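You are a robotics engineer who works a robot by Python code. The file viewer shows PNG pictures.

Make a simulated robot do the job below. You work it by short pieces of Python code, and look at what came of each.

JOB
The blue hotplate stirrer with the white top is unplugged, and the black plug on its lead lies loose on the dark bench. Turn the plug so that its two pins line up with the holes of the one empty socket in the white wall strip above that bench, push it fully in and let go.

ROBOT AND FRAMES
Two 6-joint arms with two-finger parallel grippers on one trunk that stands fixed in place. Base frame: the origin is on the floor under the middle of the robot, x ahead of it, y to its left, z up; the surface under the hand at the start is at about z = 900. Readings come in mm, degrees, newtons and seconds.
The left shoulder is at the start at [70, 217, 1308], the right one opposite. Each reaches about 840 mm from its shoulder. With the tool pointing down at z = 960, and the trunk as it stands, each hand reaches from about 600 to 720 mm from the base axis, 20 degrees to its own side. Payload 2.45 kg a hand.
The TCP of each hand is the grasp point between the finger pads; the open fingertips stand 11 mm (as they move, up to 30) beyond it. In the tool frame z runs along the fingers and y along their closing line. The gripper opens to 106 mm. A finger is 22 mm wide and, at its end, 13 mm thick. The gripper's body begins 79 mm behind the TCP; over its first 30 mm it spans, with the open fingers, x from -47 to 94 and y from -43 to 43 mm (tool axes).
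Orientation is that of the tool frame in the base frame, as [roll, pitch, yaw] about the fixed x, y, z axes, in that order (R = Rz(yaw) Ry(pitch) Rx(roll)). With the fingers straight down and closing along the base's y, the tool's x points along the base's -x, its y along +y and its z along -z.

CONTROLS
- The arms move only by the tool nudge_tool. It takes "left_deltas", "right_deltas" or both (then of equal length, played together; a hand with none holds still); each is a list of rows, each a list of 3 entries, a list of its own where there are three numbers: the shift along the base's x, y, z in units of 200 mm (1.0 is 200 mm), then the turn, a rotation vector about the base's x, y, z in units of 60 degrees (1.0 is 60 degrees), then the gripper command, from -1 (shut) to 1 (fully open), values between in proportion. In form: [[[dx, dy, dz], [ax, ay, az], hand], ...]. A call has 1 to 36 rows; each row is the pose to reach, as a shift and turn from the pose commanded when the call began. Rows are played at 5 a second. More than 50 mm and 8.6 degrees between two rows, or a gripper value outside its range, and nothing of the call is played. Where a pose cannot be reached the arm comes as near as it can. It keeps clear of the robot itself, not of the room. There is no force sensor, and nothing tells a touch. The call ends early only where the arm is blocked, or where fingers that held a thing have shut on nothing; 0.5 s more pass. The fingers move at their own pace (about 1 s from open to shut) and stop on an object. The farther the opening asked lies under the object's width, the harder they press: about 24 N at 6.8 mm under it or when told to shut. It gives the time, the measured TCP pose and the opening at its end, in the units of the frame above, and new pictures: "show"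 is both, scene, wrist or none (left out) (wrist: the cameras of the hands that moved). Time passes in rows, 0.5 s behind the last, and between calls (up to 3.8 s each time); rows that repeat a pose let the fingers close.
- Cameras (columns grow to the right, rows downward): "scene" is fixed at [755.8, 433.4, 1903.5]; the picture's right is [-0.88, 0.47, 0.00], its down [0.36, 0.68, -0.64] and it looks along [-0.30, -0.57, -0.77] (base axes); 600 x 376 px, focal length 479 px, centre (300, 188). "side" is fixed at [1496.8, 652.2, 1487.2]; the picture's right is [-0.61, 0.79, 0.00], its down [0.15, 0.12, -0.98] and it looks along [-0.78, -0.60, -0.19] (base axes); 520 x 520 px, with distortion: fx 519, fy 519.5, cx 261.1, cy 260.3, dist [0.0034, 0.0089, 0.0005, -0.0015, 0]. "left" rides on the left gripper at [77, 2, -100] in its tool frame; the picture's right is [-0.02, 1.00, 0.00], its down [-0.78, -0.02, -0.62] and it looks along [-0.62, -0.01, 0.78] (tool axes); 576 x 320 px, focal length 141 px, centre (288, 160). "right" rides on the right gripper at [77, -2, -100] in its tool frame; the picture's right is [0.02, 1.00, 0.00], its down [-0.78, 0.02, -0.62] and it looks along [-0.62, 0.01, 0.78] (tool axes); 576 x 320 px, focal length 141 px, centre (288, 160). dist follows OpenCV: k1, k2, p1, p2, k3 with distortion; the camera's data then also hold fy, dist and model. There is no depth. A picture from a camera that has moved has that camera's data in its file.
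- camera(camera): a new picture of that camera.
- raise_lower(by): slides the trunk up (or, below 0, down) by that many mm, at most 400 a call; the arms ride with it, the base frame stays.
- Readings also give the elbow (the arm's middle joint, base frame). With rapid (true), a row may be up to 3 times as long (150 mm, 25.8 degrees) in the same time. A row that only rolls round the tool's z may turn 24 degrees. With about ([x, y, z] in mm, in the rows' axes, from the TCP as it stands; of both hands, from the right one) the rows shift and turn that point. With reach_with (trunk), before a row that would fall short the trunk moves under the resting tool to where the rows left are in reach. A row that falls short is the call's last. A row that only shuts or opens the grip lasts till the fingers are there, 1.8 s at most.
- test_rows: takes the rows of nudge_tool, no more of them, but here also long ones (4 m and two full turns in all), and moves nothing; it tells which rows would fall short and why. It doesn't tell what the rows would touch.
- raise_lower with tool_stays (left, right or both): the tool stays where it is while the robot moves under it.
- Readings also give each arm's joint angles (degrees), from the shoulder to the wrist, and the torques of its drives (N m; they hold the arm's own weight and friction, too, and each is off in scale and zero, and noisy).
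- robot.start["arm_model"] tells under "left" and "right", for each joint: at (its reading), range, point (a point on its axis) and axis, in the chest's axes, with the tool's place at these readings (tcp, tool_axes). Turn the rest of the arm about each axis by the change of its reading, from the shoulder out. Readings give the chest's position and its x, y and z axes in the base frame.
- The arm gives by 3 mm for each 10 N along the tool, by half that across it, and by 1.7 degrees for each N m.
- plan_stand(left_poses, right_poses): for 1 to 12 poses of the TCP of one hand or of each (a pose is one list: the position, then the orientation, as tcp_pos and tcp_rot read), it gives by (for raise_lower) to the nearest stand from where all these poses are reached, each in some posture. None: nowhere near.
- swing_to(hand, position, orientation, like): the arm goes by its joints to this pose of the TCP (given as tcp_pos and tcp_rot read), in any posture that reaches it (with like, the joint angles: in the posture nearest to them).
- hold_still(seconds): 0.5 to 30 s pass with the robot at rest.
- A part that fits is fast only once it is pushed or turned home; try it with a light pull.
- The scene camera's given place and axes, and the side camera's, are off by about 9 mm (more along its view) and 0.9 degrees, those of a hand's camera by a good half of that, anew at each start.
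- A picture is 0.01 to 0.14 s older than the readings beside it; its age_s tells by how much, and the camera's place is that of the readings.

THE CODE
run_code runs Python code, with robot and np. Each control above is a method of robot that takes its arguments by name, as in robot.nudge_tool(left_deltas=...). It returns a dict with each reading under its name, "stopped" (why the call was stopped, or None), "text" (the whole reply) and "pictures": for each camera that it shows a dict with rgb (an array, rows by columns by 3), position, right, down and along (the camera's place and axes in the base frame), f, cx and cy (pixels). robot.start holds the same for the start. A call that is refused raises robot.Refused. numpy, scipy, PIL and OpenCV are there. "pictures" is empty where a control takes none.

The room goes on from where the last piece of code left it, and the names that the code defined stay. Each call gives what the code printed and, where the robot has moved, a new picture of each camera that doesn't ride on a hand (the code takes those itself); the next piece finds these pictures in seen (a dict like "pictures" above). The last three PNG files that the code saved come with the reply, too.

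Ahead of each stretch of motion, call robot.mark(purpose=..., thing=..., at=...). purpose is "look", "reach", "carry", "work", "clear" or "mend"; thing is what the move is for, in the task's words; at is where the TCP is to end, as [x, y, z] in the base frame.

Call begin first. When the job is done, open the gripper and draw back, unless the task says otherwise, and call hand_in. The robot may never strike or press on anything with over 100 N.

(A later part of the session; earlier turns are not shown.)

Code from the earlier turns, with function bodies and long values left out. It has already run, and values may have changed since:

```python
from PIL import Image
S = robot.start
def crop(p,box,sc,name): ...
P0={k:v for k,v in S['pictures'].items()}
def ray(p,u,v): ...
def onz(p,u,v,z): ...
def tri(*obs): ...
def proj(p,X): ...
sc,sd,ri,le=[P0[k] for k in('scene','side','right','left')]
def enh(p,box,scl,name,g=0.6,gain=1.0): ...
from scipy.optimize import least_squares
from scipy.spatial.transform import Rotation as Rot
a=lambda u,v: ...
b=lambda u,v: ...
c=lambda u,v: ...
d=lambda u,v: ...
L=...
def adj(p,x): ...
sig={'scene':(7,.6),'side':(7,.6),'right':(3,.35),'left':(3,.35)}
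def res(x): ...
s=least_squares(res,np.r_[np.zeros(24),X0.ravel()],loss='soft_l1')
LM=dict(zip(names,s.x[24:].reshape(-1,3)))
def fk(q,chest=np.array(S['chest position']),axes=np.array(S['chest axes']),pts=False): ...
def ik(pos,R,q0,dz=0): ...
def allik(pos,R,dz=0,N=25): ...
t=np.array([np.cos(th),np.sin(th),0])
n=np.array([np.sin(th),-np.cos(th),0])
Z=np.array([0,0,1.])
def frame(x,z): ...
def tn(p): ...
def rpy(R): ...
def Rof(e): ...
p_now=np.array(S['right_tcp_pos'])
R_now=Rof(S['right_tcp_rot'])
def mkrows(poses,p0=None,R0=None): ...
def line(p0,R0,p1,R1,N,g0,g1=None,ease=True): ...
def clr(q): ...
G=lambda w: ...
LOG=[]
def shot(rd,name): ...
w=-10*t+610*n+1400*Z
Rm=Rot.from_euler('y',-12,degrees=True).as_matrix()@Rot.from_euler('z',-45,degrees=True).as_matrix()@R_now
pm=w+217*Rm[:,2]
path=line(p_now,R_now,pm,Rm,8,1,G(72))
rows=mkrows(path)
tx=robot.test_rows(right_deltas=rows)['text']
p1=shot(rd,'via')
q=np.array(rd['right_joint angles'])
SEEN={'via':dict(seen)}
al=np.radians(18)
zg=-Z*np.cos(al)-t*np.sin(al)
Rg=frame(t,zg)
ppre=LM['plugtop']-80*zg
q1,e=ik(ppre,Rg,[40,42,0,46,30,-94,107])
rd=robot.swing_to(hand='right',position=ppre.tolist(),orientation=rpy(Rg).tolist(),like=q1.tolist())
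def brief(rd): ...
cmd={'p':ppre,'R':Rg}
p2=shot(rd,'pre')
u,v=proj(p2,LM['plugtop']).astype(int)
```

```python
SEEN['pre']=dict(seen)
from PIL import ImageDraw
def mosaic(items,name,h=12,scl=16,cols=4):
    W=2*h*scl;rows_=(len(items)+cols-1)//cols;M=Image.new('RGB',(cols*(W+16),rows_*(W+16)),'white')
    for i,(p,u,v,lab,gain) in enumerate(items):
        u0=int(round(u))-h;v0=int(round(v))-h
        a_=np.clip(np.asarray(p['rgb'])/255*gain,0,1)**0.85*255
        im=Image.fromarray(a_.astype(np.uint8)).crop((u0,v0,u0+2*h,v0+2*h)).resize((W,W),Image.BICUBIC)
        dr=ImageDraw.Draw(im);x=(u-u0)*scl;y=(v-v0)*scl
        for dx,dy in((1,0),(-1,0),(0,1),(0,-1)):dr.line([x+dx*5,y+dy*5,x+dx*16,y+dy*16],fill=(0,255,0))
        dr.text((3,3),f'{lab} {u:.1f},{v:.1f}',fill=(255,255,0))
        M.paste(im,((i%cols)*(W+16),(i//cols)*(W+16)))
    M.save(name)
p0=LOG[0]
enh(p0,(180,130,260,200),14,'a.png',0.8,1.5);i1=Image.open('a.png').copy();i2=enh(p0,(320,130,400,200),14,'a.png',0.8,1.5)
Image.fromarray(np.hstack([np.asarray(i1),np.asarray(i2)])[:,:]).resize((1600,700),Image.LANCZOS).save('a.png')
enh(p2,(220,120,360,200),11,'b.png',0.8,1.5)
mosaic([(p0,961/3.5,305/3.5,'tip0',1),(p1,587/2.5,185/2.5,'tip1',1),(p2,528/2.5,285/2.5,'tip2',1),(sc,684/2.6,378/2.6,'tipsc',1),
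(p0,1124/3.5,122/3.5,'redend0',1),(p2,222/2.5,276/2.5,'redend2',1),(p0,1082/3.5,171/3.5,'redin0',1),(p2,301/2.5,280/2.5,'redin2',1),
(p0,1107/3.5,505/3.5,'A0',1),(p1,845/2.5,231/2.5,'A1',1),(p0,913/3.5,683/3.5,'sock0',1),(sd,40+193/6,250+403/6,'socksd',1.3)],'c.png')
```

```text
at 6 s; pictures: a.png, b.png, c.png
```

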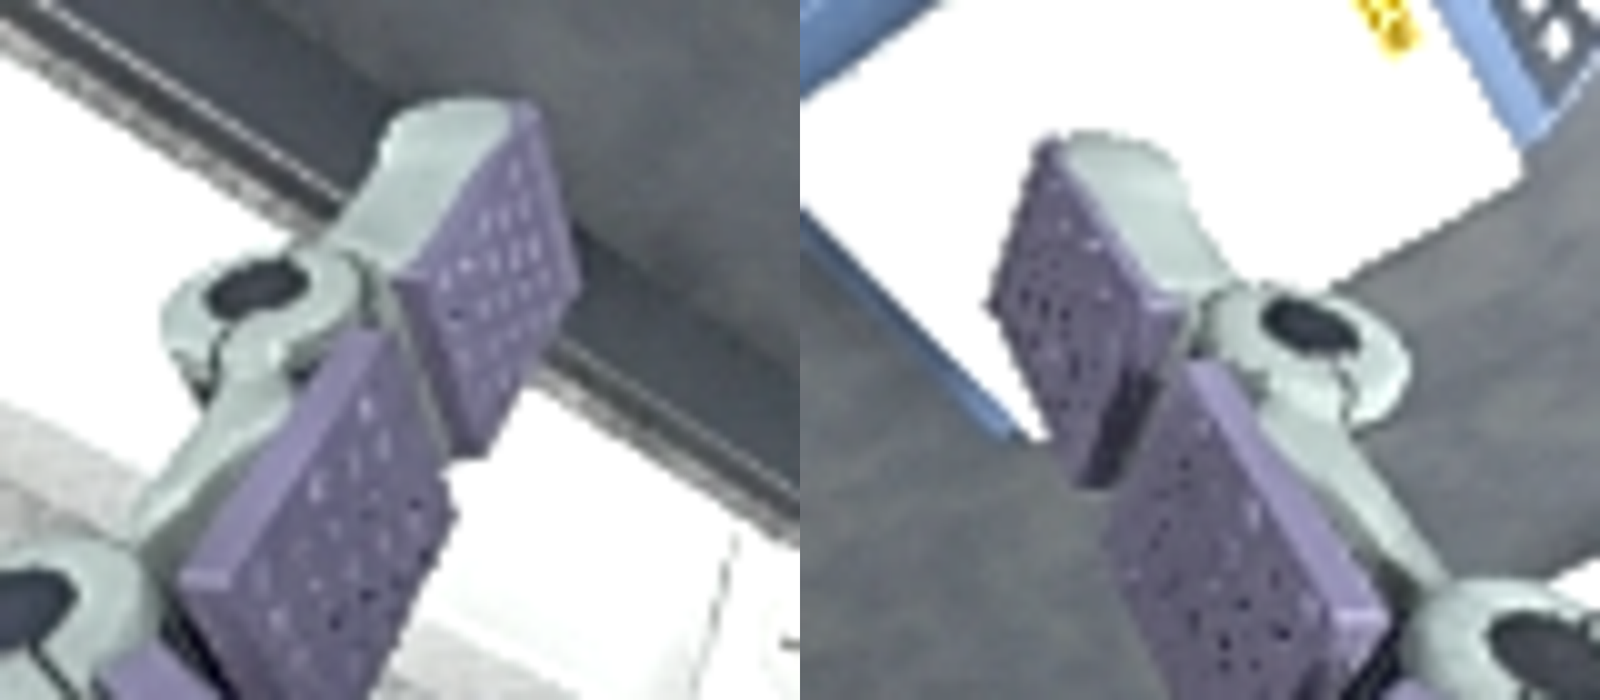

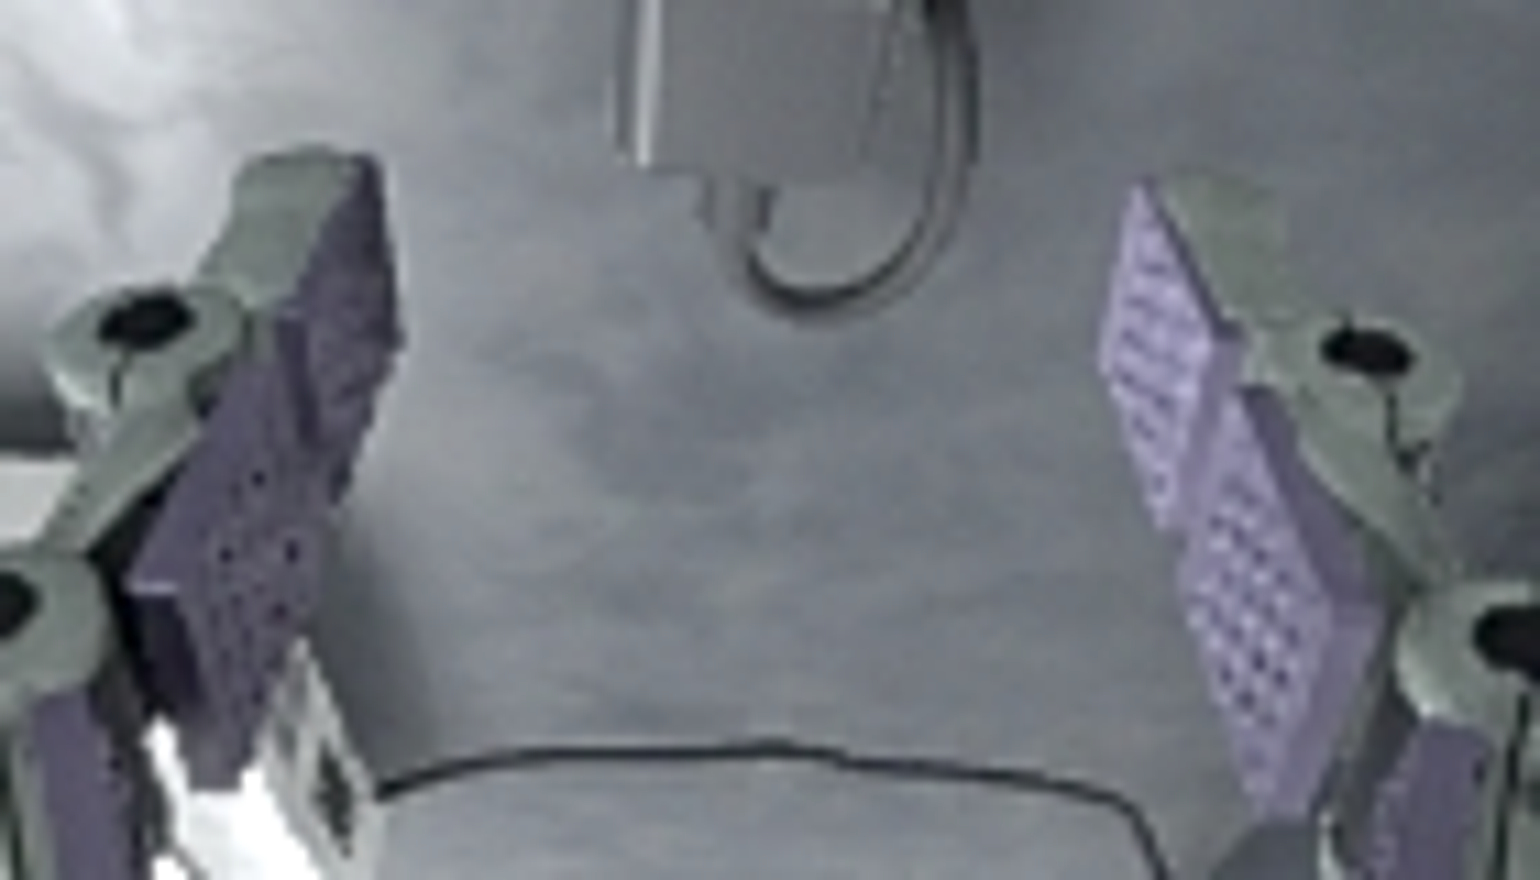

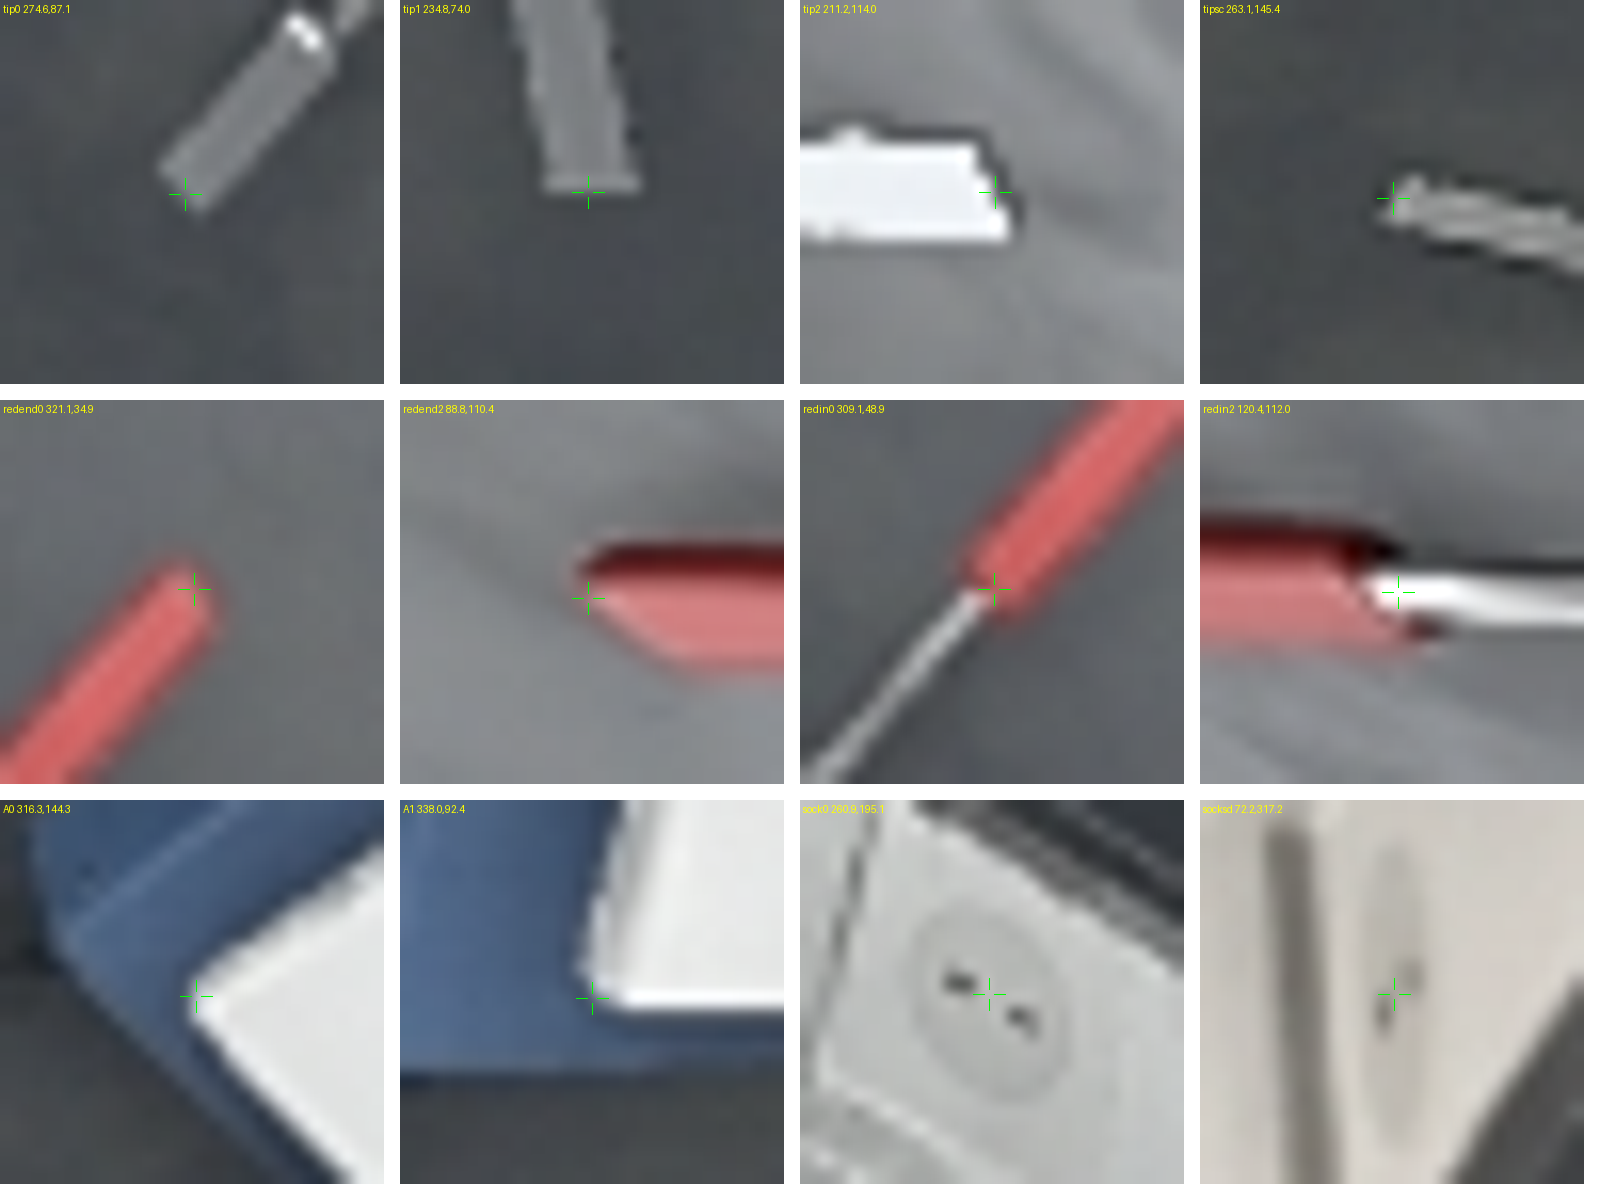

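```python
# nominal hand-eye
def he_of(p):
    R=p['R'];return R.T@(p['position']-p['tcp']),R.T@np.c_[p['right'],p['down'],p['along']]
for p in LOG:print(p['name'],he_of(p)[0],he_of(p)[1].T.round(4).tolist())
HEp=np.mean([he_of(p)[0] for p in LOG],0);HER=Rot.from_matrix([he_of(p)[1] for p in LOG]).mean().as_matrix()
FR={p['name']:p for p in LOG}
L2={k:[(('start' if c_=='right' else c_),u,v,0.7) for c_,u,v in L[k]] for k in('B','C','hot','bar','red','disp')}
L2['A']=[(*a(592,463),.8),('start',316.1,145,.7),(*d(175,936),.8),('via',338,92.6,.7)]
L2['tip']=[('scene',262.9,145.4,.6),('start',274.2,87.1,.4),(*d(63,827),.8),('via',235,74,.4),('pre',211,114,.4)]
L2['redin']=[('start',308.4,49,.5),('pre',118.6,112,.7)]
L2['h1']=[('scene',90+213/6,80+301/6,.4),('side',73.2,316.1,.4),('start',259,194.3,.4),('via',296+420/20,174+366/20,.3)]
L2['h2']=[('scene',90+189/6,80+332/6,.4),('side',71.5,318.5,.4),('start',263,196.7,.4),('via',296+540/20,174+357/20,.3)]
FING=[(105.8,'start',[(233.8,140.6),(238.2,159),(222,158),(228.5,175.5),(205.8,158.8)],[(343.8,144.3),(338.5,160.6),(355.2,160.6),(348.2,178.6),(371,162.4)]),
(71.6,'pre',[(254.5,134.4),(256.7,151.2),(247.7,149.1),(251.1,165.5),(233.3,149.1)],[(323,136.6),(319.7,152.9),(330.3,151.4),(325.5,168.2),(344.3,152)])]
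# plug frame: x toward top end (+t), y toward +n, z along pins; origin at body centre
def cv(cam,o,s_,lst):return [(cam,k,o[0]+u/s_,o[1]+v/s_) for k,u,v in lst]
PO=cv('pre',(238,76),12,[((1,-1,-1),468,478),((1,1,-1),790,497),((-1,-1,-1),462,716),((-1,1,-1),722,738),((1,-1,1),478,358),((1,1,1),778,378)])
PO+=cv('via',(222,108),20,[((-1,-1,-1),398,305),((1,-1,-1),682,300),((-1,-1,1),383,243),((1,-1,1),672,238),('p-',553,195)])
PO+=cv('start',(228,98),16,[((-1,-1,-1),350,228),((1,-1,-1),495,360),((1,1,-1),400,440),((-1,-1,1),385,200),((1,-1,1),508,325)])
PO+=cv('side',(120,320),20,[((1,1,-1),325,358),((1,-1,-1),555,358),((1,1,1),330,480),((1,-1,1),555,480),((-1,-1,-1),572,272),('p+',398,560),('p-',520,560)])
PO+=cv('scene',(200,108),20,[((1,1,-1),268,515),((1,-1,-1),465,570),((-1,-1,-1),572,390),((1,-1,1),475,650),((-1,-1,1),590,485)])
def handcam(fr,he,dx=np.zeros(6)):
    R=Rot.from_rotvec(np.radians(dx[3:])).as_matrix()@fr['R'];p=fr['tcp']+dx[:3]
    A=R@Rot.from_rotvec(np.radians(he[3:])).as_matrix()@HER
    q=dict(fr);q.update(position=p+R@(HEp+he[:3]),right=A[:,0],down=A[:,1],along=A[:,2],tcp=p,R=R);return q
TOOL=dict(R=np.eye(3),tcp=np.zeros(3),f=141.1,cx=288.,cy=160.)
def pack(D):return np.concatenate([np.ravel(v) for v in D.values()]).astype(float)
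def unpack(x,D):
    o={};i=0
    for k,v in D.items():m=np.size(v);o[k]=x[i:i+m];i+=m
    return o
def ppt(k,dim):
    if isinstance(k,str):return np.array([dim[3],9.5 if k[1]=='+' else -9.5,dim[2]/2+(dim[4] if k[0]=='p' else 0)])
    return np.array(k)*dim[:3]/2
Rp0=frame(t,-Z)
D={'scene':s.x[:6],'side':s.x[6:12],'left':s.x[18:24],'he':np.zeros(6),'plug':np.r_[LM['plugtop']-11*Z,0,0,0],'dim':np.array([46,36,22,0,19.]),'fing':np.array([11,27,0,12,12,30.]),'ztip':np.array([11,22.])}
for k in FR:D['f_'+k]=np.zeros(6)
def cams_of(V):
    C={k:adj(P0[k],V[k]) for k in('scene','side','left')}
    for k in FR:
        if 'f_'+k in V:C[k]=handcam(FR[k],V['he'],V['f_'+k])
    C['tool']=handcam(TOOL,V['he']);return C
C=cams_of(D)
for k in L2:D['L_'+k]=tri(*[(C[c_],u,v) for c_,u,v,_ in L2[k]])[0]
EXTRA=[]
def res(x):
    V=unpack(x,D);C=cams_of(V);o=[]
    for k in('scene','side','left'):o+=[V[k][:3]/sig[k][0],V[k][3:]/sig[k][1]]
    o+=[V['he'][:3]/3,V['he'][3:]/.35]
    for k in FR:
        if 'f_'+k in V:o+=[V['f_'+k][:3]/.4,V['f_'+k][3:]/.12]
    for k in L2:
        for c_,u,v,sg in L2[k]:o.append((proj(C[c_],V['L_'+k])-[u,v])/sg)
    hw,ln,dw,cx_,cy_,cz_=V['fing']
    o+=[[(hw-11)/.5,dw/.5,(V['ztip'][0]-11)/1]]
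    for (w,_,A,B),zt in zip(FING,V['ztip']):
        for sg,pts in((-1,A),(1,B)):
            y=sg*(w/2+dw);X=np.array([[hw,y,zt],[-hw,y,zt],[hw,y,zt-ln],[-hw,y,zt-ln],[cx_,y+sg*cy_,zt-cz_]])
            o.append(((proj(C['tool'],X)-pts)/np.array([.6,.6,.6,.6,.25])[:,None]).ravel())
    Rp=Rp0@Rot.from_rotvec(np.radians(V['plug'][3:])).as_matrix()
    for c_,k,u,v in PO:o.append((proj(C[c_],V['plug'][:3]+Rp@ppt(k,V['dim']))-[u,v])/.6)
    for f_ in EXTRA:o+=f_(V,C)
    return np.concatenate([np.ravel(i) for i in o])
def solve():
    global V,C,SD,D
    ss=least_squares(res,pack(D),loss='soft_l1',f_scale=1.5);V=unpack(ss.x,D);C=cams_of(V)
    SD=unpack(np.sqrt(np.diag(np.linalg.pinv(ss.jac.T@ss.jac))),D);D=dict(V);print('cost',ss.cost,len(ss.fun));return ss
ss=solve()
for k in V:print(k,V[k],'+-',SD[k])
print(tn(V['plug'][:3]),tn(V['L_h1']),tn(V['L_h2']))
def overlay(cam,pos,Rp,dim,h,scl,gain=2,extra=[],rgb=None):
    u,v=proj(cam,pos).round().astype(int);u0,v0=u-h,v-h
    im=enh(cam if rgb is None else {'rgb':rgb},(u0,v0,u0+2*h,v0+2*h),scl,'/tmp/x.jpg',0.8,gain);dr=ImageDraw.Draw(im)
    f=lambda k:tuple((proj(cam,pos+Rp@ppt(k,dim))-[u0,v0])*scl)
    import itertools
    cs=list(itertools.product((-1,1),repeat=3))
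    for i in cs:
        for j in cs:
            if i<j and sum(x!=y for x,y in zip(i,j))==1:dr.line([f(i),f(j)],fill=(0,255,0))
    for s_ in'+-':dr.line([f('b'+s_),f('p'+s_)],fill=(255,0,0))
    for X in extra:
        x,y=(proj(cam,X)-[u0,v0])*scl;dr.ellipse([x-3,y-3,x+3,y+3],outline=(255,255,0))
    return np.asarray(im)
Rp=Rp0@Rot.from_rotvec(np.radians(V['plug'][3:])).as_matrix()
ims=[overlay(C[k],V['plug'][:3],Rp,V['dim'],h,528//(2*h),g_) for k,h,g_ in(('pre',24,2),('via',22,2.2),('start',22,2.5),('side',22,2.5),('scene',22,2.5),('left',22,2.5))]
Image.fromarray(np.vstack([np.hstack(ims[:3]),np.hstack(ims[3:])])).save('a.png')
```

```text
start [ 77.2   -1.67 -99.7 ] [[0.02, 0.9998, -0.001], [-0.7831, 0.015, -0.6217], [-0.6216, 0.0132, 0.7833]]
via [  74.35   -2.74 -101.01] [[0.0221, 0.9998, 0.0001], [-0.7836, 0.0174, -0.6209], [-0.6207, 0.0136, 0.7839]]
pre [  75.81   -2.   -101.14] [[0.0206, 0.9997, 0.0011], [-0.7846, 0.0167, -0.6197], [-0.6197, 0.0119, 0.7848]]
cost 40.77431921101492 225
scene [11.41 -4.94 -7.32  0.08 -0.74  0.53] +- [5.96 4.53 5.32 0.25 0.28 0.2 ]
side [ 1.49 -1.55 -2.75  0.05 -0.3   0.19] +- [5.47 4.95 5.39 0.21 0.25 0.2 ]
left [-1.17 -0.82  0.26  0.04  0.14 -0.17] +- [2.62 2.65 2.56 0.18 0.27 0.21]
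he [ 5.33 -0.14 -4.17  0.27 -0.25 -0.31] +- [0.82 0.41 1.18 0.12 0.21 0.13]
plug [ 514.21 -580.6   929.38   -0.63   -0.85    3.24] +- [0.85 0.93 1.73 1.23 1.73 0.98]
dim [37.26 33.24 19.22  1.37 21.2 ] +- [1.03 0.7  0.99 2.03 1.81]
fing [10.34 26.5   0.21 11.58 11.85 29.3 ] +- [0.22 0.55 0.35 1.01 0.75 1.37]
ztip [10.9  24.61] +- [0.95 1.03]
f_start [-0.14  0.04  0.    0.01  0.07 -0.01] +- [0.41 0.39 0.39 0.11 0.12 0.1 ]
f_via [ 0.1  -0.3   0.23 -0.26 -0.09  0.  ] +- [0.39 0.45 0.43 0.17 0.12 0.11]
f_pre [ 0.02  0.29 -0.21  0.03 -0.    0.  ] +- [0.4  0.45 0.43 0.12 0.12 0.12]
L_B [ 445.4  -223.33  994.42] +- [1.43 1.66 2.06]
L_C [574.77 -91.08 990.98] +- [1.91 2.   2.29]
L_hot [ 518.64 -165.02  997.77] +- [1.54 1.67 2.08]
L_bar [ 269.58 -268.24  904.19] +- [1.56 1.64 2.39]
L_red [ 302.82 -387.21  903.84] +- [1.54 1.83 2.68]
L_disp [ 473.46 -121.88  946.83] +- [1.67 1.75 2.34]
L_A [ 575.54 -356.12  992.82] +- [1.42 1.3  2.2 ]
L_tip [ 417.84 -502.57  901.32] +- [1.1  0.73 1.71]
L_redin [ 318.28 -402.87  904.  ] +- [1.57 1.17 2.05]
L_h1 [ 759.07 -558.55 1067.25] +- [1.35 1.26 1.92]
L_h2 [ 772.9  -544.75 1067.33] +- [1.37 1.27 1.92]
[-49.64 773.98 929.38] [ 138.54  932.19 1067.25] [ 158.07  932.28 1067.33]
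at 6 s; pictures: a.png
```

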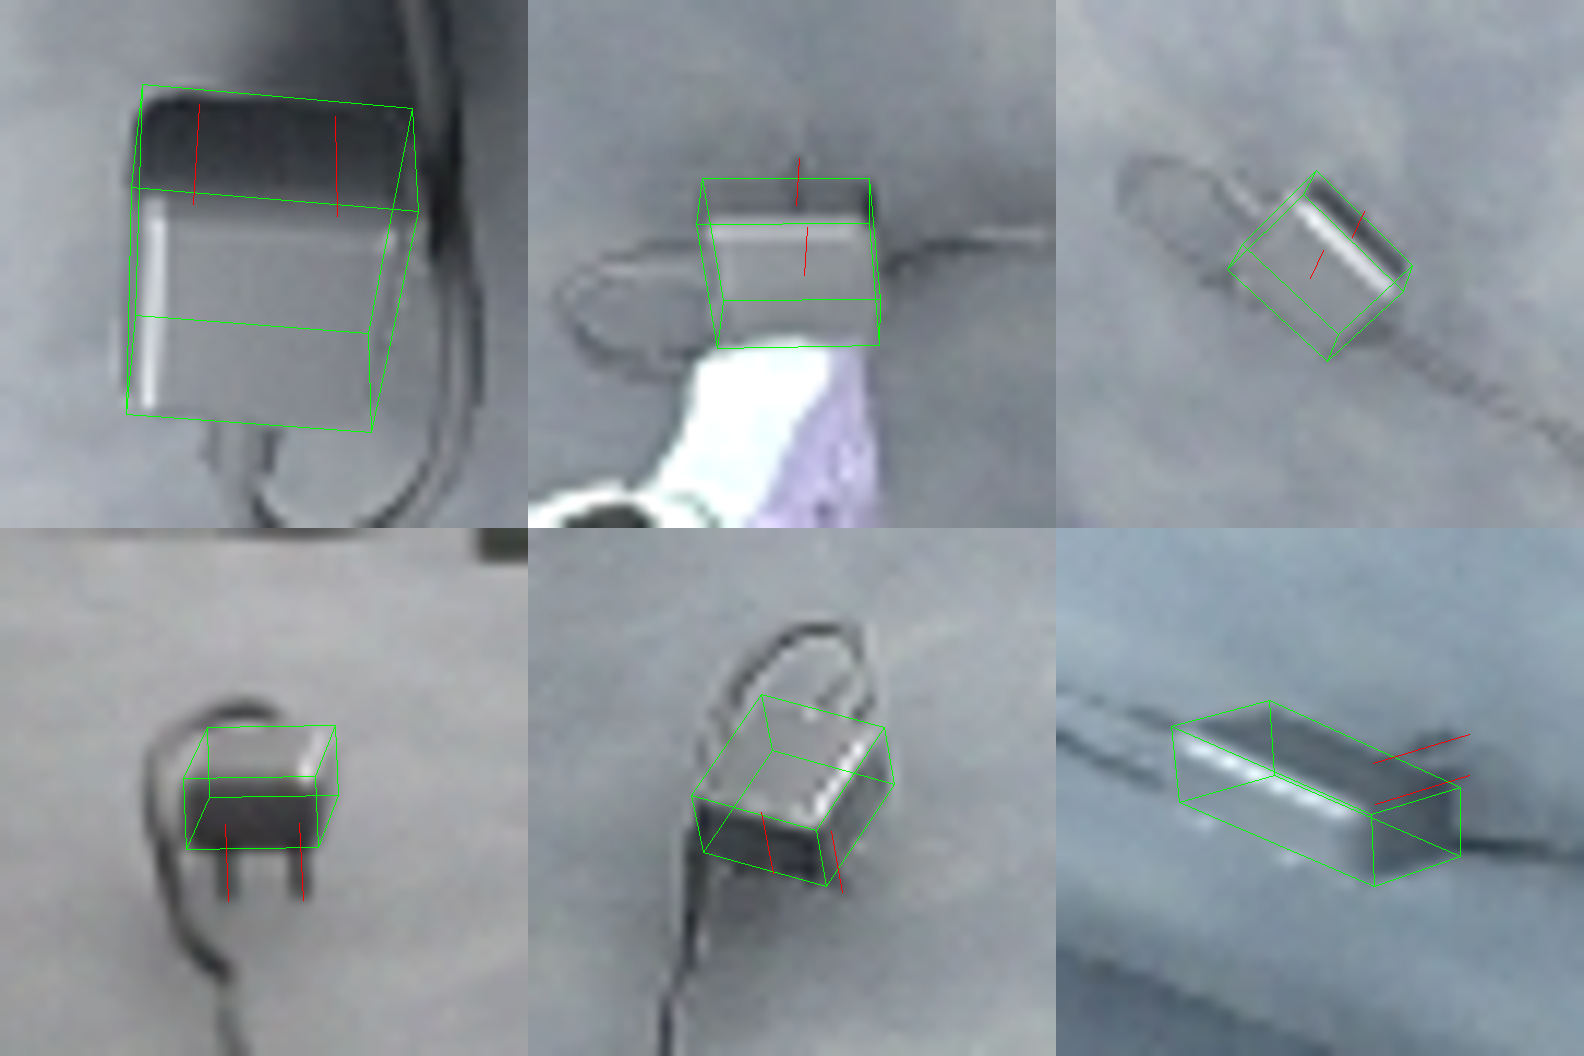

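```python
pp=robot.camera(camera='right')['pictures']['right']
print(pp['position'],p2['position'],pp['along'],p2['along'],np.abs(pp['rgb'].astype(int)-p2['rgb']).mean())
print(S['pictures']['right']['position'],p0['position'])
LD={'pre':((238,76),12,[(590,780),(610,835),(665,865),(740,845),(800,770),(828,660),(828,580),(808,470),(795,380),(770,250),(745,100)]),
'side':((120,320),20,[(480,250),(430,238),(360,255),(300,295),(278,380),(290,470),(310,570),(345,640),(400,685)]),
'scene':((200,108),20,[(520,320),(530,270),(480,232),(410,250),(335,335),(285,430),(265,530),(255,640),(248,770)]),
'via':((222,108),20,[(330,380),(230,385),(170,440),(200,505),(280,545),(360,535),(700,385),(800,348),(900,338)])}
from scipy.interpolate import CubicSpline
K0=np.array([[-30,0,-2],[-45,5,-2],[-48,18,-2],[-35,27,2],[-15,27,10],[5,25,18],[25,20,25],[45,14,27],[65,10,27.]])
def curve(K):return CubicSpline(np.arange(len(K)),K)(np.linspace(0,len(K)-1,500))
def rl(x):
    K=x.reshape(-1,3);X=V['plug'][:3]+curve(K)@Rp.T;o=[]
    for k,(o0,s_,pts) in LD.items():
        U=proj(C[k],X)
        for u,v in pts:o.append(np.min(np.linalg.norm(U-[o0[0]+u/s_,o0[1]+v/s_],axis=1))/.4)
    return np.r_[o,np.diff(K,3,axis=0).ravel()/8,(K-K0).ravel()/15]
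sl=least_squares(rl,K0.ravel());print(sl.cost);print(curve(sl.x.reshape(-1,3))[::20])
enh(pp,(248,86,328,156),14,'a.png',0.8,2)
```

```text
[ 604.8 -485.3 1081.6] [ 604.8 -485.3 1081.6] [-0.58 -0.6  -0.55] [-0.58 -0.6  -0.55] 15.102173755787037
[ 320.6 -457.6 1401.9] [ 320.6 -457.6 1401.9]
23.64727187436914
[[-28.58   0.04   0.26]
 [-37.41   0.6   -0.95]
 [-43.91   2.31  -2.01]
 [-48.28   4.94  -2.87]
 [-50.72   8.26  -3.47]
 [-51.43  12.05  -3.76]
 [-50.6   16.07  -3.68]
 [-48.43  20.08  -3.19]
 [-44.98  23.79  -2.24]
 [-40.31  26.87  -0.83]
 [-34.45  29.02   1.06]
 [-27.65  30.1    3.37]
 [-20.28  30.14   5.99]
 [-12.71  29.14   8.83]
 [ -5.14  27.26  11.81]
 [  2.33  24.8   14.89]
 [  9.62  22.04  18.04]
 [ 16.76  19.21  21.06]
 [ 23.9   16.45  23.57]
 [ 31.18  13.88  25.18]
 [ 38.68  11.55  25.72]
 [ 46.24   9.32  25.42]
 [ 53.73   7.03  24.54]
 [ 61.     4.51  23.36]
 [ 67.89   1.62  22.15]]
at 6 s; pictures: a.png
```

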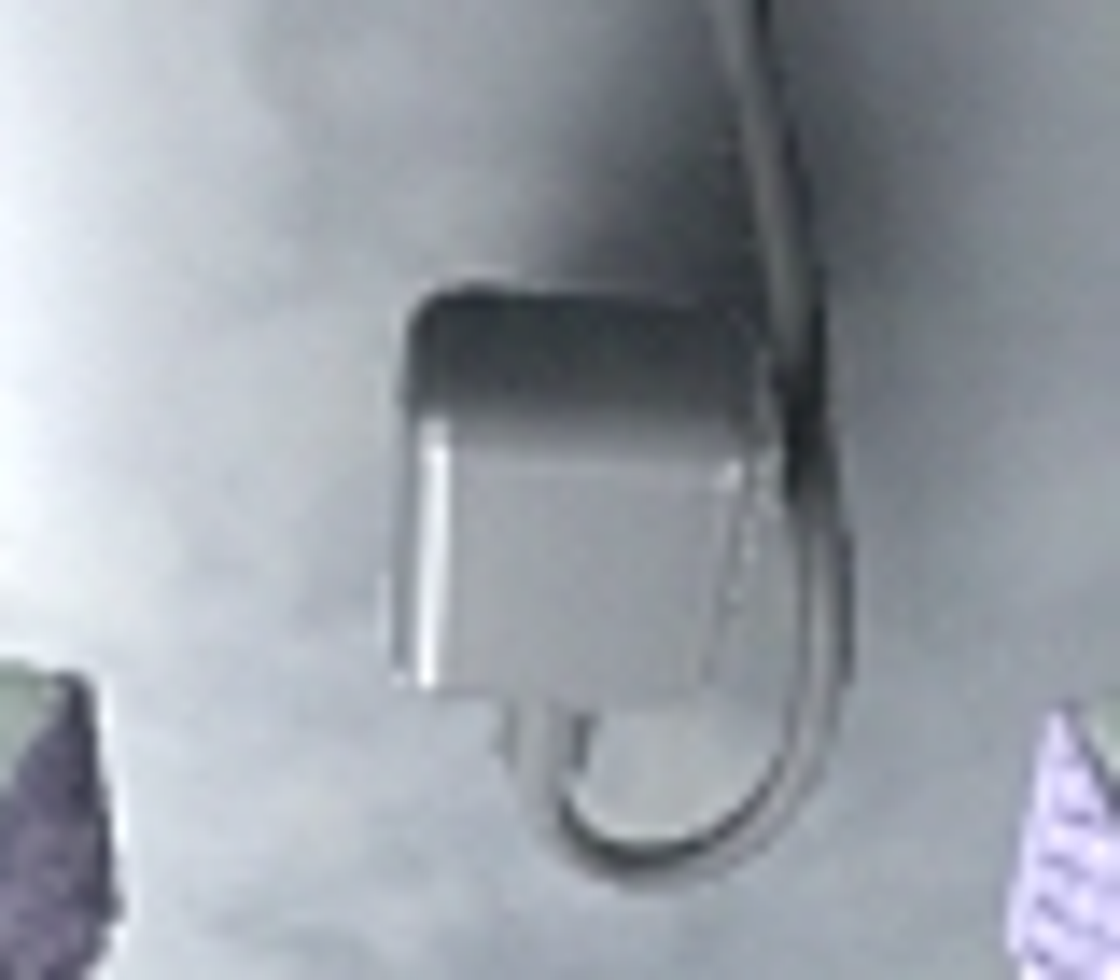

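```python
HEp=np.array([77.,-2,-100])
def fix(p):
    if 'tcp_read' not in p:p['tcp_read']=p['tcp'];p['R_read']=p['R']
    A=Rot.from_matrix(np.c_[p['right'],p['down'],p['along']]).as_matrix()
    p['R']=A@HER.T;p['tcp']=p['position']-p['R']@HEp;return p
for p in LOG:fix(p);print(p['name'],p['tcp'],p['tcp_read'],rpy(p['R']),rpy(p['R_read']))
ss=solve()
for k in('he','plug','dim','fing','ztip','f_start','f_via','f_pre','L_tip'):print(k,V[k],'+-',SD[k])
print(tn(V['plug'][:3]),tn(V['L_h1']),tn(V['L_h2']))
Rpl=Rp0@Rot.from_rotvec(np.radians([0,0,V['plug'][5]])).as_matrix()
al=np.radians(25);Rg=Rpl@Rot.from_rotvec([0,-al,0]).as_matrix()
pg=V['plug'][:3]+Rpl@np.array([-4,0,3.0])-30*Rg[:,2]
print(pg,rpy(Rg),tn(Rg[:,2]),ik(pg,Rg,q1))
print('cam housing',[tn(pg+Rg@np.array([x,y,z])) for x,y,z in((94,43,-79),(94,-43,-79),(110,0,-110))])
path=line(cmd['p'],cmd['R'],pg,Rg,8,G(72),G(58));rows=mkrows(path)
print(robot.test_rows(right_deltas=rows)['text'])
```

```text
start [ 397.71 -455.43 1301.99] [ 397.8 -455.8 1302.2] [ 179.94    0.07 -179.95] [-180.     0.  -179.9]
via [ 470.18 -437.14 1187.68] [ 469.  -434.8 1186.4] [171.61   8.22 134.47] [171.6   8.2 134.4]
pre [ 533.03 -560.99 1010.52] [ 533.6 -560.6 1009.2] [179.95  18.13  45.38] [179.9  18.2  45.4]
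cost 38.21729236113281 225
he [ 4.18 -0.13 -5.18  0.31 -0.16 -0.27] +- [0.81 0.41 1.19 0.12 0.19 0.13]
plug [ 513.99 -580.66  930.96   -0.66   -0.83    3.22] +- [0.83 0.88 1.7  1.23 1.73 0.98]
dim [37.22 33.19 19.19  1.43 21.08] +- [1.02 0.7  0.99 2.02 1.8 ]
fing [10.36 26.61  0.31 11.69 11.82 29.54] +- [0.22 0.55 0.35 1.01 0.75 1.38]
ztip [10.96 24.73] +- [0.95 1.03]
f_start [-0.04 -0.05  0.07 -0.03 -0.   -0.02] +- [0.39 0.39 0.39 0.11 0.1  0.1 ]
f_via [ 0.01 -0.05  0.12 -0.05 -0.04  0.  ] +- [0.38 0.38 0.4  0.11 0.11 0.11]
f_pre [ 0.02  0.15 -0.17  0.01 -0.    0.02] +- [0.4  0.4  0.42 0.12 0.12 0.12]
L_tip [ 417.95 -502.58  903.24] +- [1.06 0.7  1.66]
[-49.84 773.87 930.96] [ 137.67  932.12 1068.24] [ 157.16  932.24 1068.31]
[ 520.45 -574.86  955.15] [180.    25.    41.98] [-0.42 -0.02 -0.91] (array([ 57.88,  29.63,   0.  ,  25.93,  -8.04, -96.58, 110.8 ]), np.float64(4.3877044434577604e-13))
cam housing [array([ 74.8 , 823.96, 987.02]), array([ 79.63, 738.09, 987.02]), array([ 104.77,  782.58, 1008.36])]
every row is in reach
at 6 s; pictures: scene, side
```

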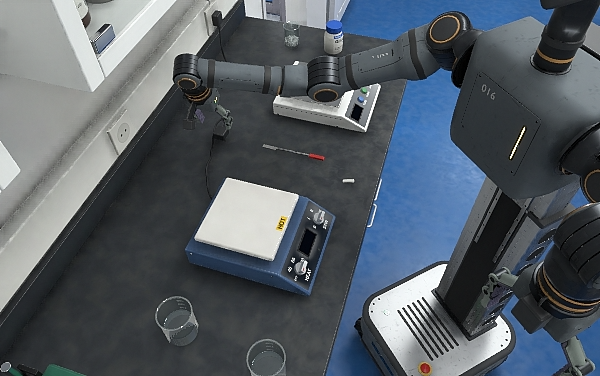

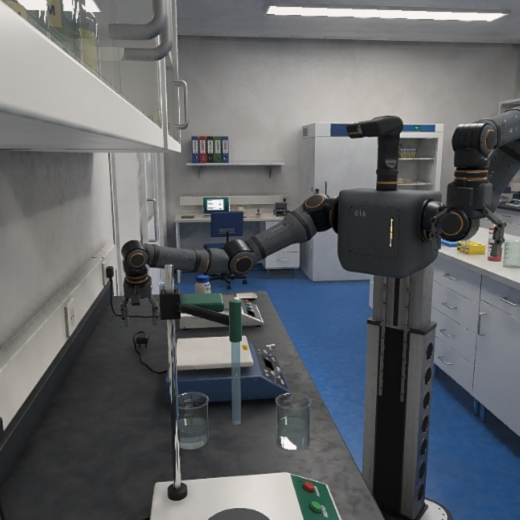

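```python
def go(path,name=None):
    global cmd,rd
    rd=robot.nudge_tool(right_deltas=mkrows(path));brief(rd);cmd={'p':path[-1][0].copy(),'R':path[-1][1].copy()}
    print('cmd',cmd['p'],rpy(cmd['R']))
    if name:
        p=fix(shot(rd,name));FR[name]=p;print('camtcp',p['tcp'],rpy(p['R']));return p
robot.mark(purpose='reach',thing='black plug',at=pg.tolist())
p3=go(line(cmd['p'],cmd['R'],pg-5*Rg[:,2],Rg,7,G(72),G(56)),'near')
cam=handcam(p3,V['he'])
Rp=Rp0@Rot.from_rotvec(np.radians(V['plug'][3:])).as_matrix()
Image.fromarray(overlay(cam,V['plug'][:3],Rp,V['dim'],50,10,1.8)).save('a.png')
enh(p3,(238,100,338,190),14,'b.png',0.8,2)
```

```text
stopped None t 8.1
right_tcp_pos [522.5, -574.4, 959.3]
right_tcp_rot [179.9, 25.1, 42.1]
right_width 55.0
right_joint angles [55.5, 30.0, 0.0, 30.7, -7.0, -99.1, 110.6]
right_joint torques [17.42, 5.75, -0.55, 7.15, -0.61, -0.21, 0.12]
right_elbow [297.8, -366.1, 1189.5]
right joints allow a turn about the tool's z of [60.0, -280.0]
chest position [3.4, -1.8, 1308.1]
cmd [ 522.02 -573.44  959.68] [180.    25.    41.98]
camtcp [ 522.09 -574.48  959.56] [-179.94   25.13   42.29]
at 8 s; pictures: scene, side, a.png, b.png
```

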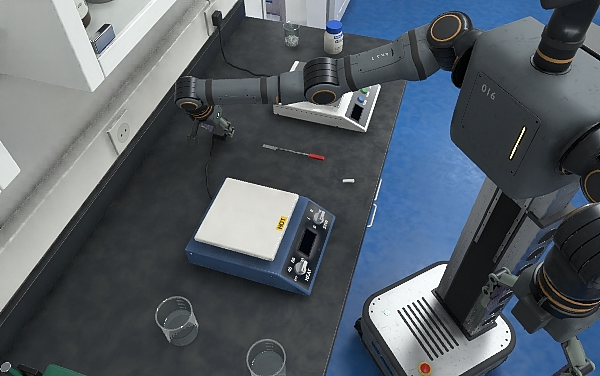

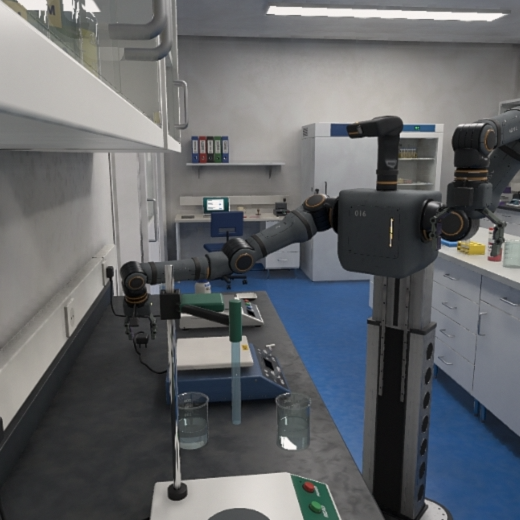

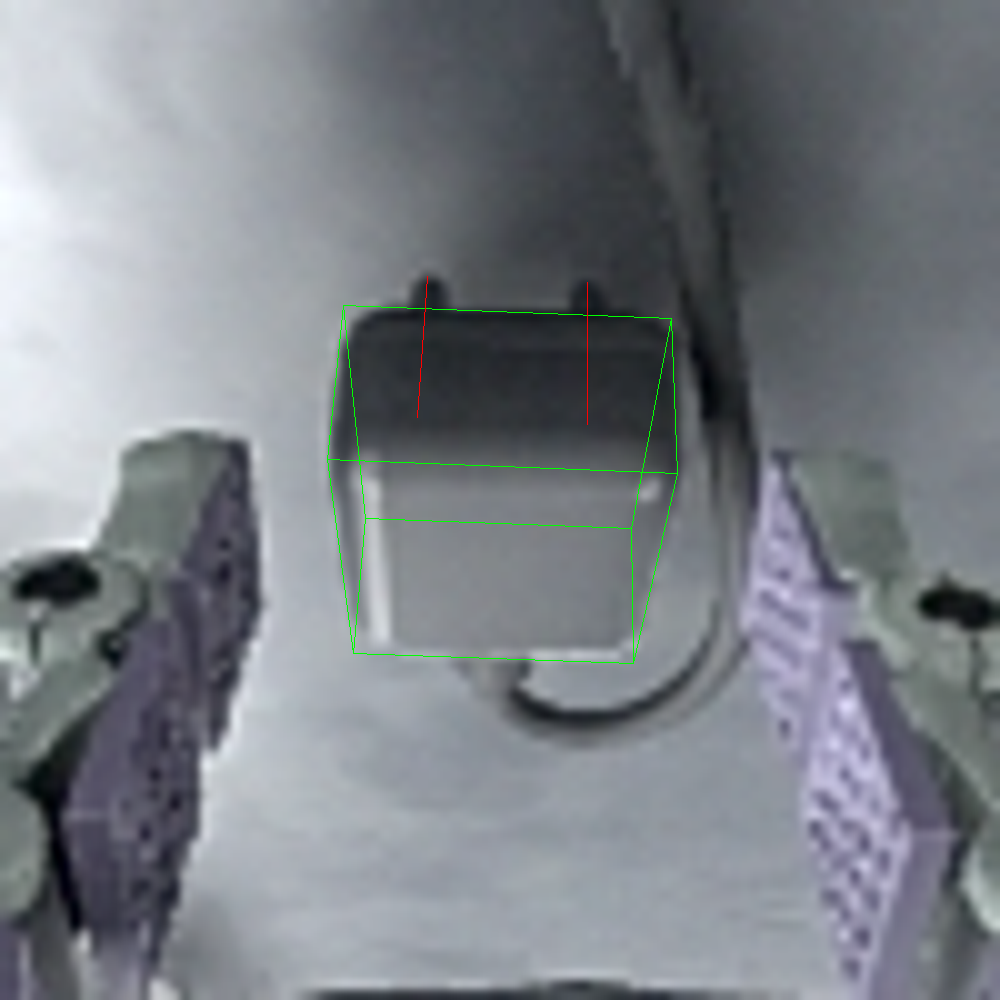

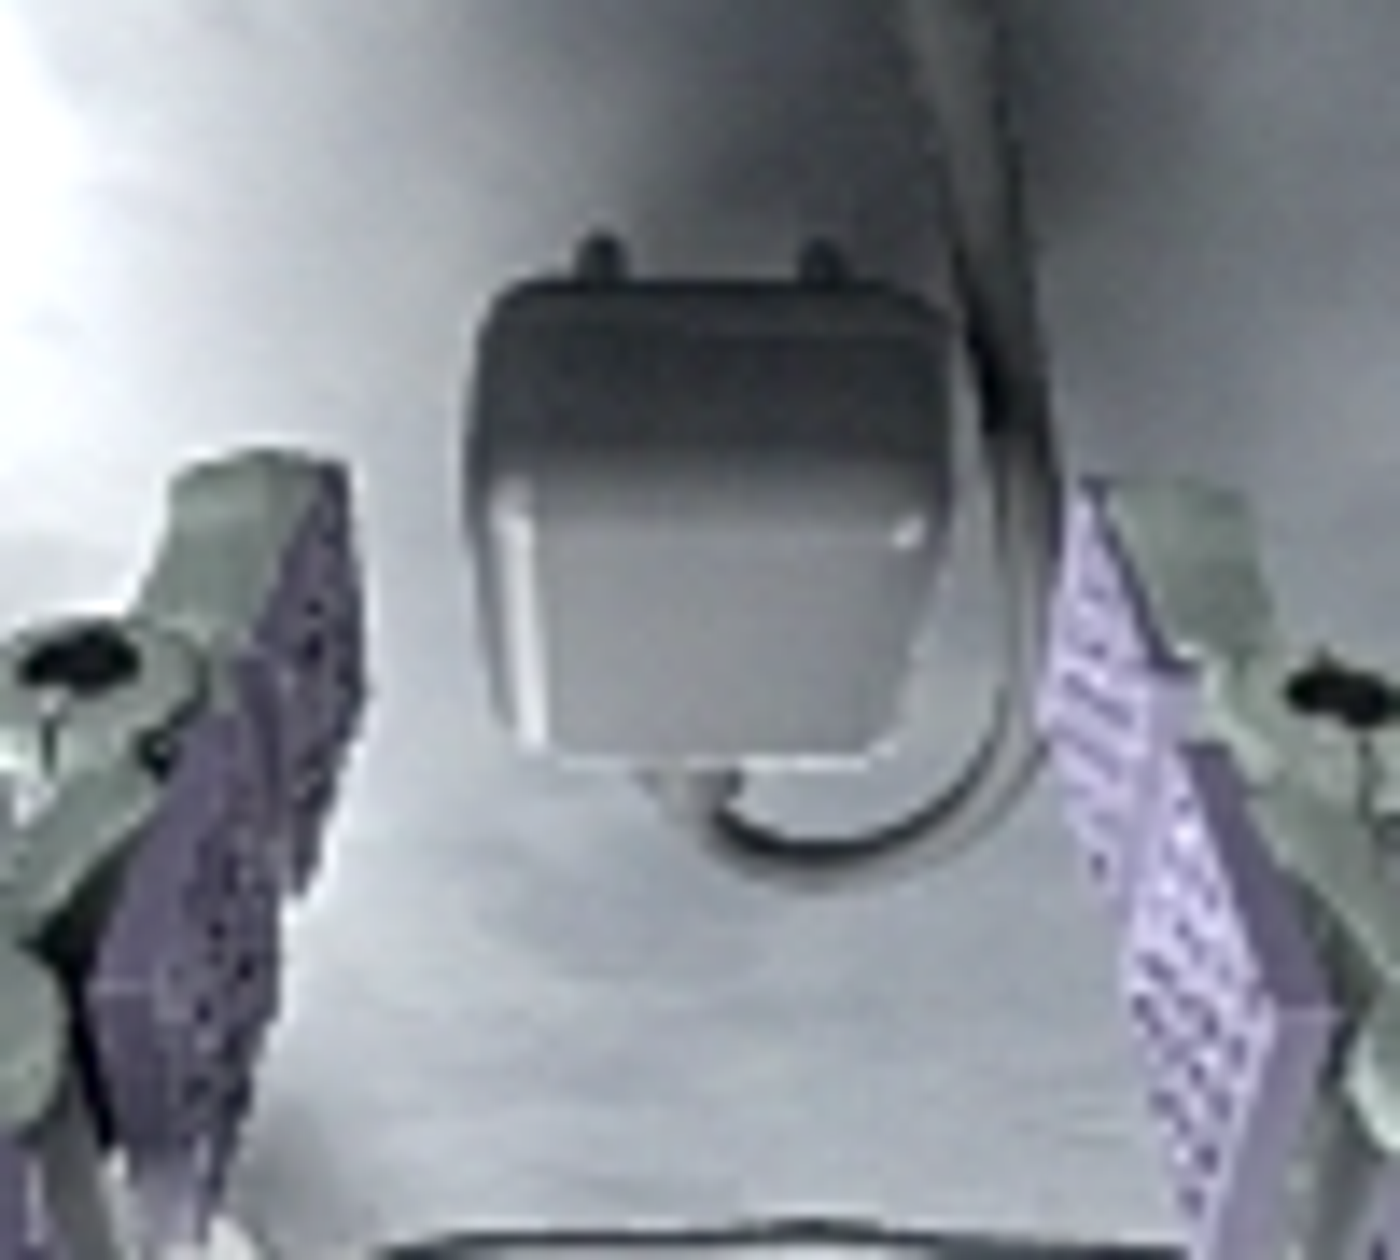

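```python
SEEN['near']=dict(seen)
f14=lambda u,v:(238+u/14,100+v/14)
PO+=cv('near',(238,100),14,[((1,-1,-1),462,490),((1,1,-1),953,503),((-1,-1,-1),505,766),((-1,1,-1),893,773),((1,-1,1),484,277),((1,1,1),947,287),('p-',602,243),('p+',824,247)])
FING.append((55.0,'near',[f14(350,466),f14(370,695),f14(283,660),f14(305,892),f14(80,661)],[f14(1072,487),f14(1038,715),f14(1150,683),f14(1100,915),f14(1347,695)]))
D['ztip']=np.r_[D['ztip'],28.];D['f_near']=np.zeros(6)
ss=solve()
for k in('he','plug','dim','fing','ztip','f_near','L_tip'):print(k,V[k],'+-',SD[k])
cn=C['near'];print('plug in tool',cn['R'].T@(V['plug'][:3]-cn['tcp']))
Rpl=Rp0@Rot.from_rotvec(np.radians([0,0,V['plug'][5]])).as_matrix()
Rg2=Rpl@Rot.from_rotvec([0,-al,0]).as_matrix()
pg2=V['plug'][:3]+Rpl@np.array([-3.5,0,2.8])-30*Rg2[:,2]
print(pg2,pg,rpy(Rg2),cn['tcp']-cmd['p'])
```

```text
cost 43.92386680653856 267
he [ 4.22 -0.22 -5.21  0.31 -0.14 -0.31] +- [0.73 0.39 1.15 0.12 0.16 0.12]
plug [ 514.09 -580.85  930.79   -0.31   -0.83    2.9 ] +- [0.73 0.72 1.18 0.62 1.26 0.63]
dim [37.43 33.25 19.18  1.05 20.73] +- [0.98 0.49 0.67 1.64 1.5 ]
fing [10.28 26.47  0.33 11.15 12.35 28.74] +- [0.18 0.47 0.29 0.77 0.51 1.11]
ztip [10.91 24.86 28.13] +- [0.95 1.01 1.03]
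f_near [-0.08  0.11 -0.02  0.   -0.01 -0.01] +- [0.37 0.36 0.37 0.12 0.12 0.12]
L_tip [ 417.88 -502.69  903.13] +- [0.97 0.66 1.41]
plug in tool [ 2.97 -0.5  30.37]
[ 520.88 -574.67  955.18] [ 520.45 -574.86  955.15] [180.   25.   42.3] [-0.01 -0.93 -0.14]
at 8 s; pictures: none, as the robot has not moved
```

```python
pg3=pg2+np.array([0,0.4,0])
robot.mark(purpose='reach',thing='black plug',at=pg3.tolist())
path=line(cmd['p'],cmd['R'],pg3,Rg,2,G(56),G(46))+[(pg3,Rg,G(39)),(pg3,Rg,G(32)),(pg3,Rg,-1)]
p4=go(path,'grip')
cam=handcam(p4,V['he'])
Rp=Rp0@Rot.from_rotvec(np.radians(V['plug'][3:])).as_matrix()
Image.fromarray(overlay(cam,V['plug'][:3],Rp,V['dim'],50,10,1.8)).save('a.png')
enh(p4,(238,100,338,190),14,'b.png',0.8,2)
```

```text
stopped None t 10.4
right_tcp_pos [521.3, -574.1, 955.5]
right_tcp_rot [179.7, 25.3, 42.1]
right_width 36.0
right_joint angles [55.4, 29.9, 0.0, 30.1, -7.1, -98.2, 110.8]
right_joint torques [16.73, 6.41, -0.66, 6.77, -0.55, -0.13, 0.14]
right_elbow [298.4, -365.8, 1184.0]
right joints allow a turn about the tool's z of [60.0, -280.0]
chest position [3.1, -1.6, 1308.1]
cmd [ 520.88 -574.27  955.18] [180.    25.    41.98]
camtcp [ 520.73 -573.66  957.18] [179.77  25.29  42.08]
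at 10 s; pictures: scene, side, a.png, b.png
```

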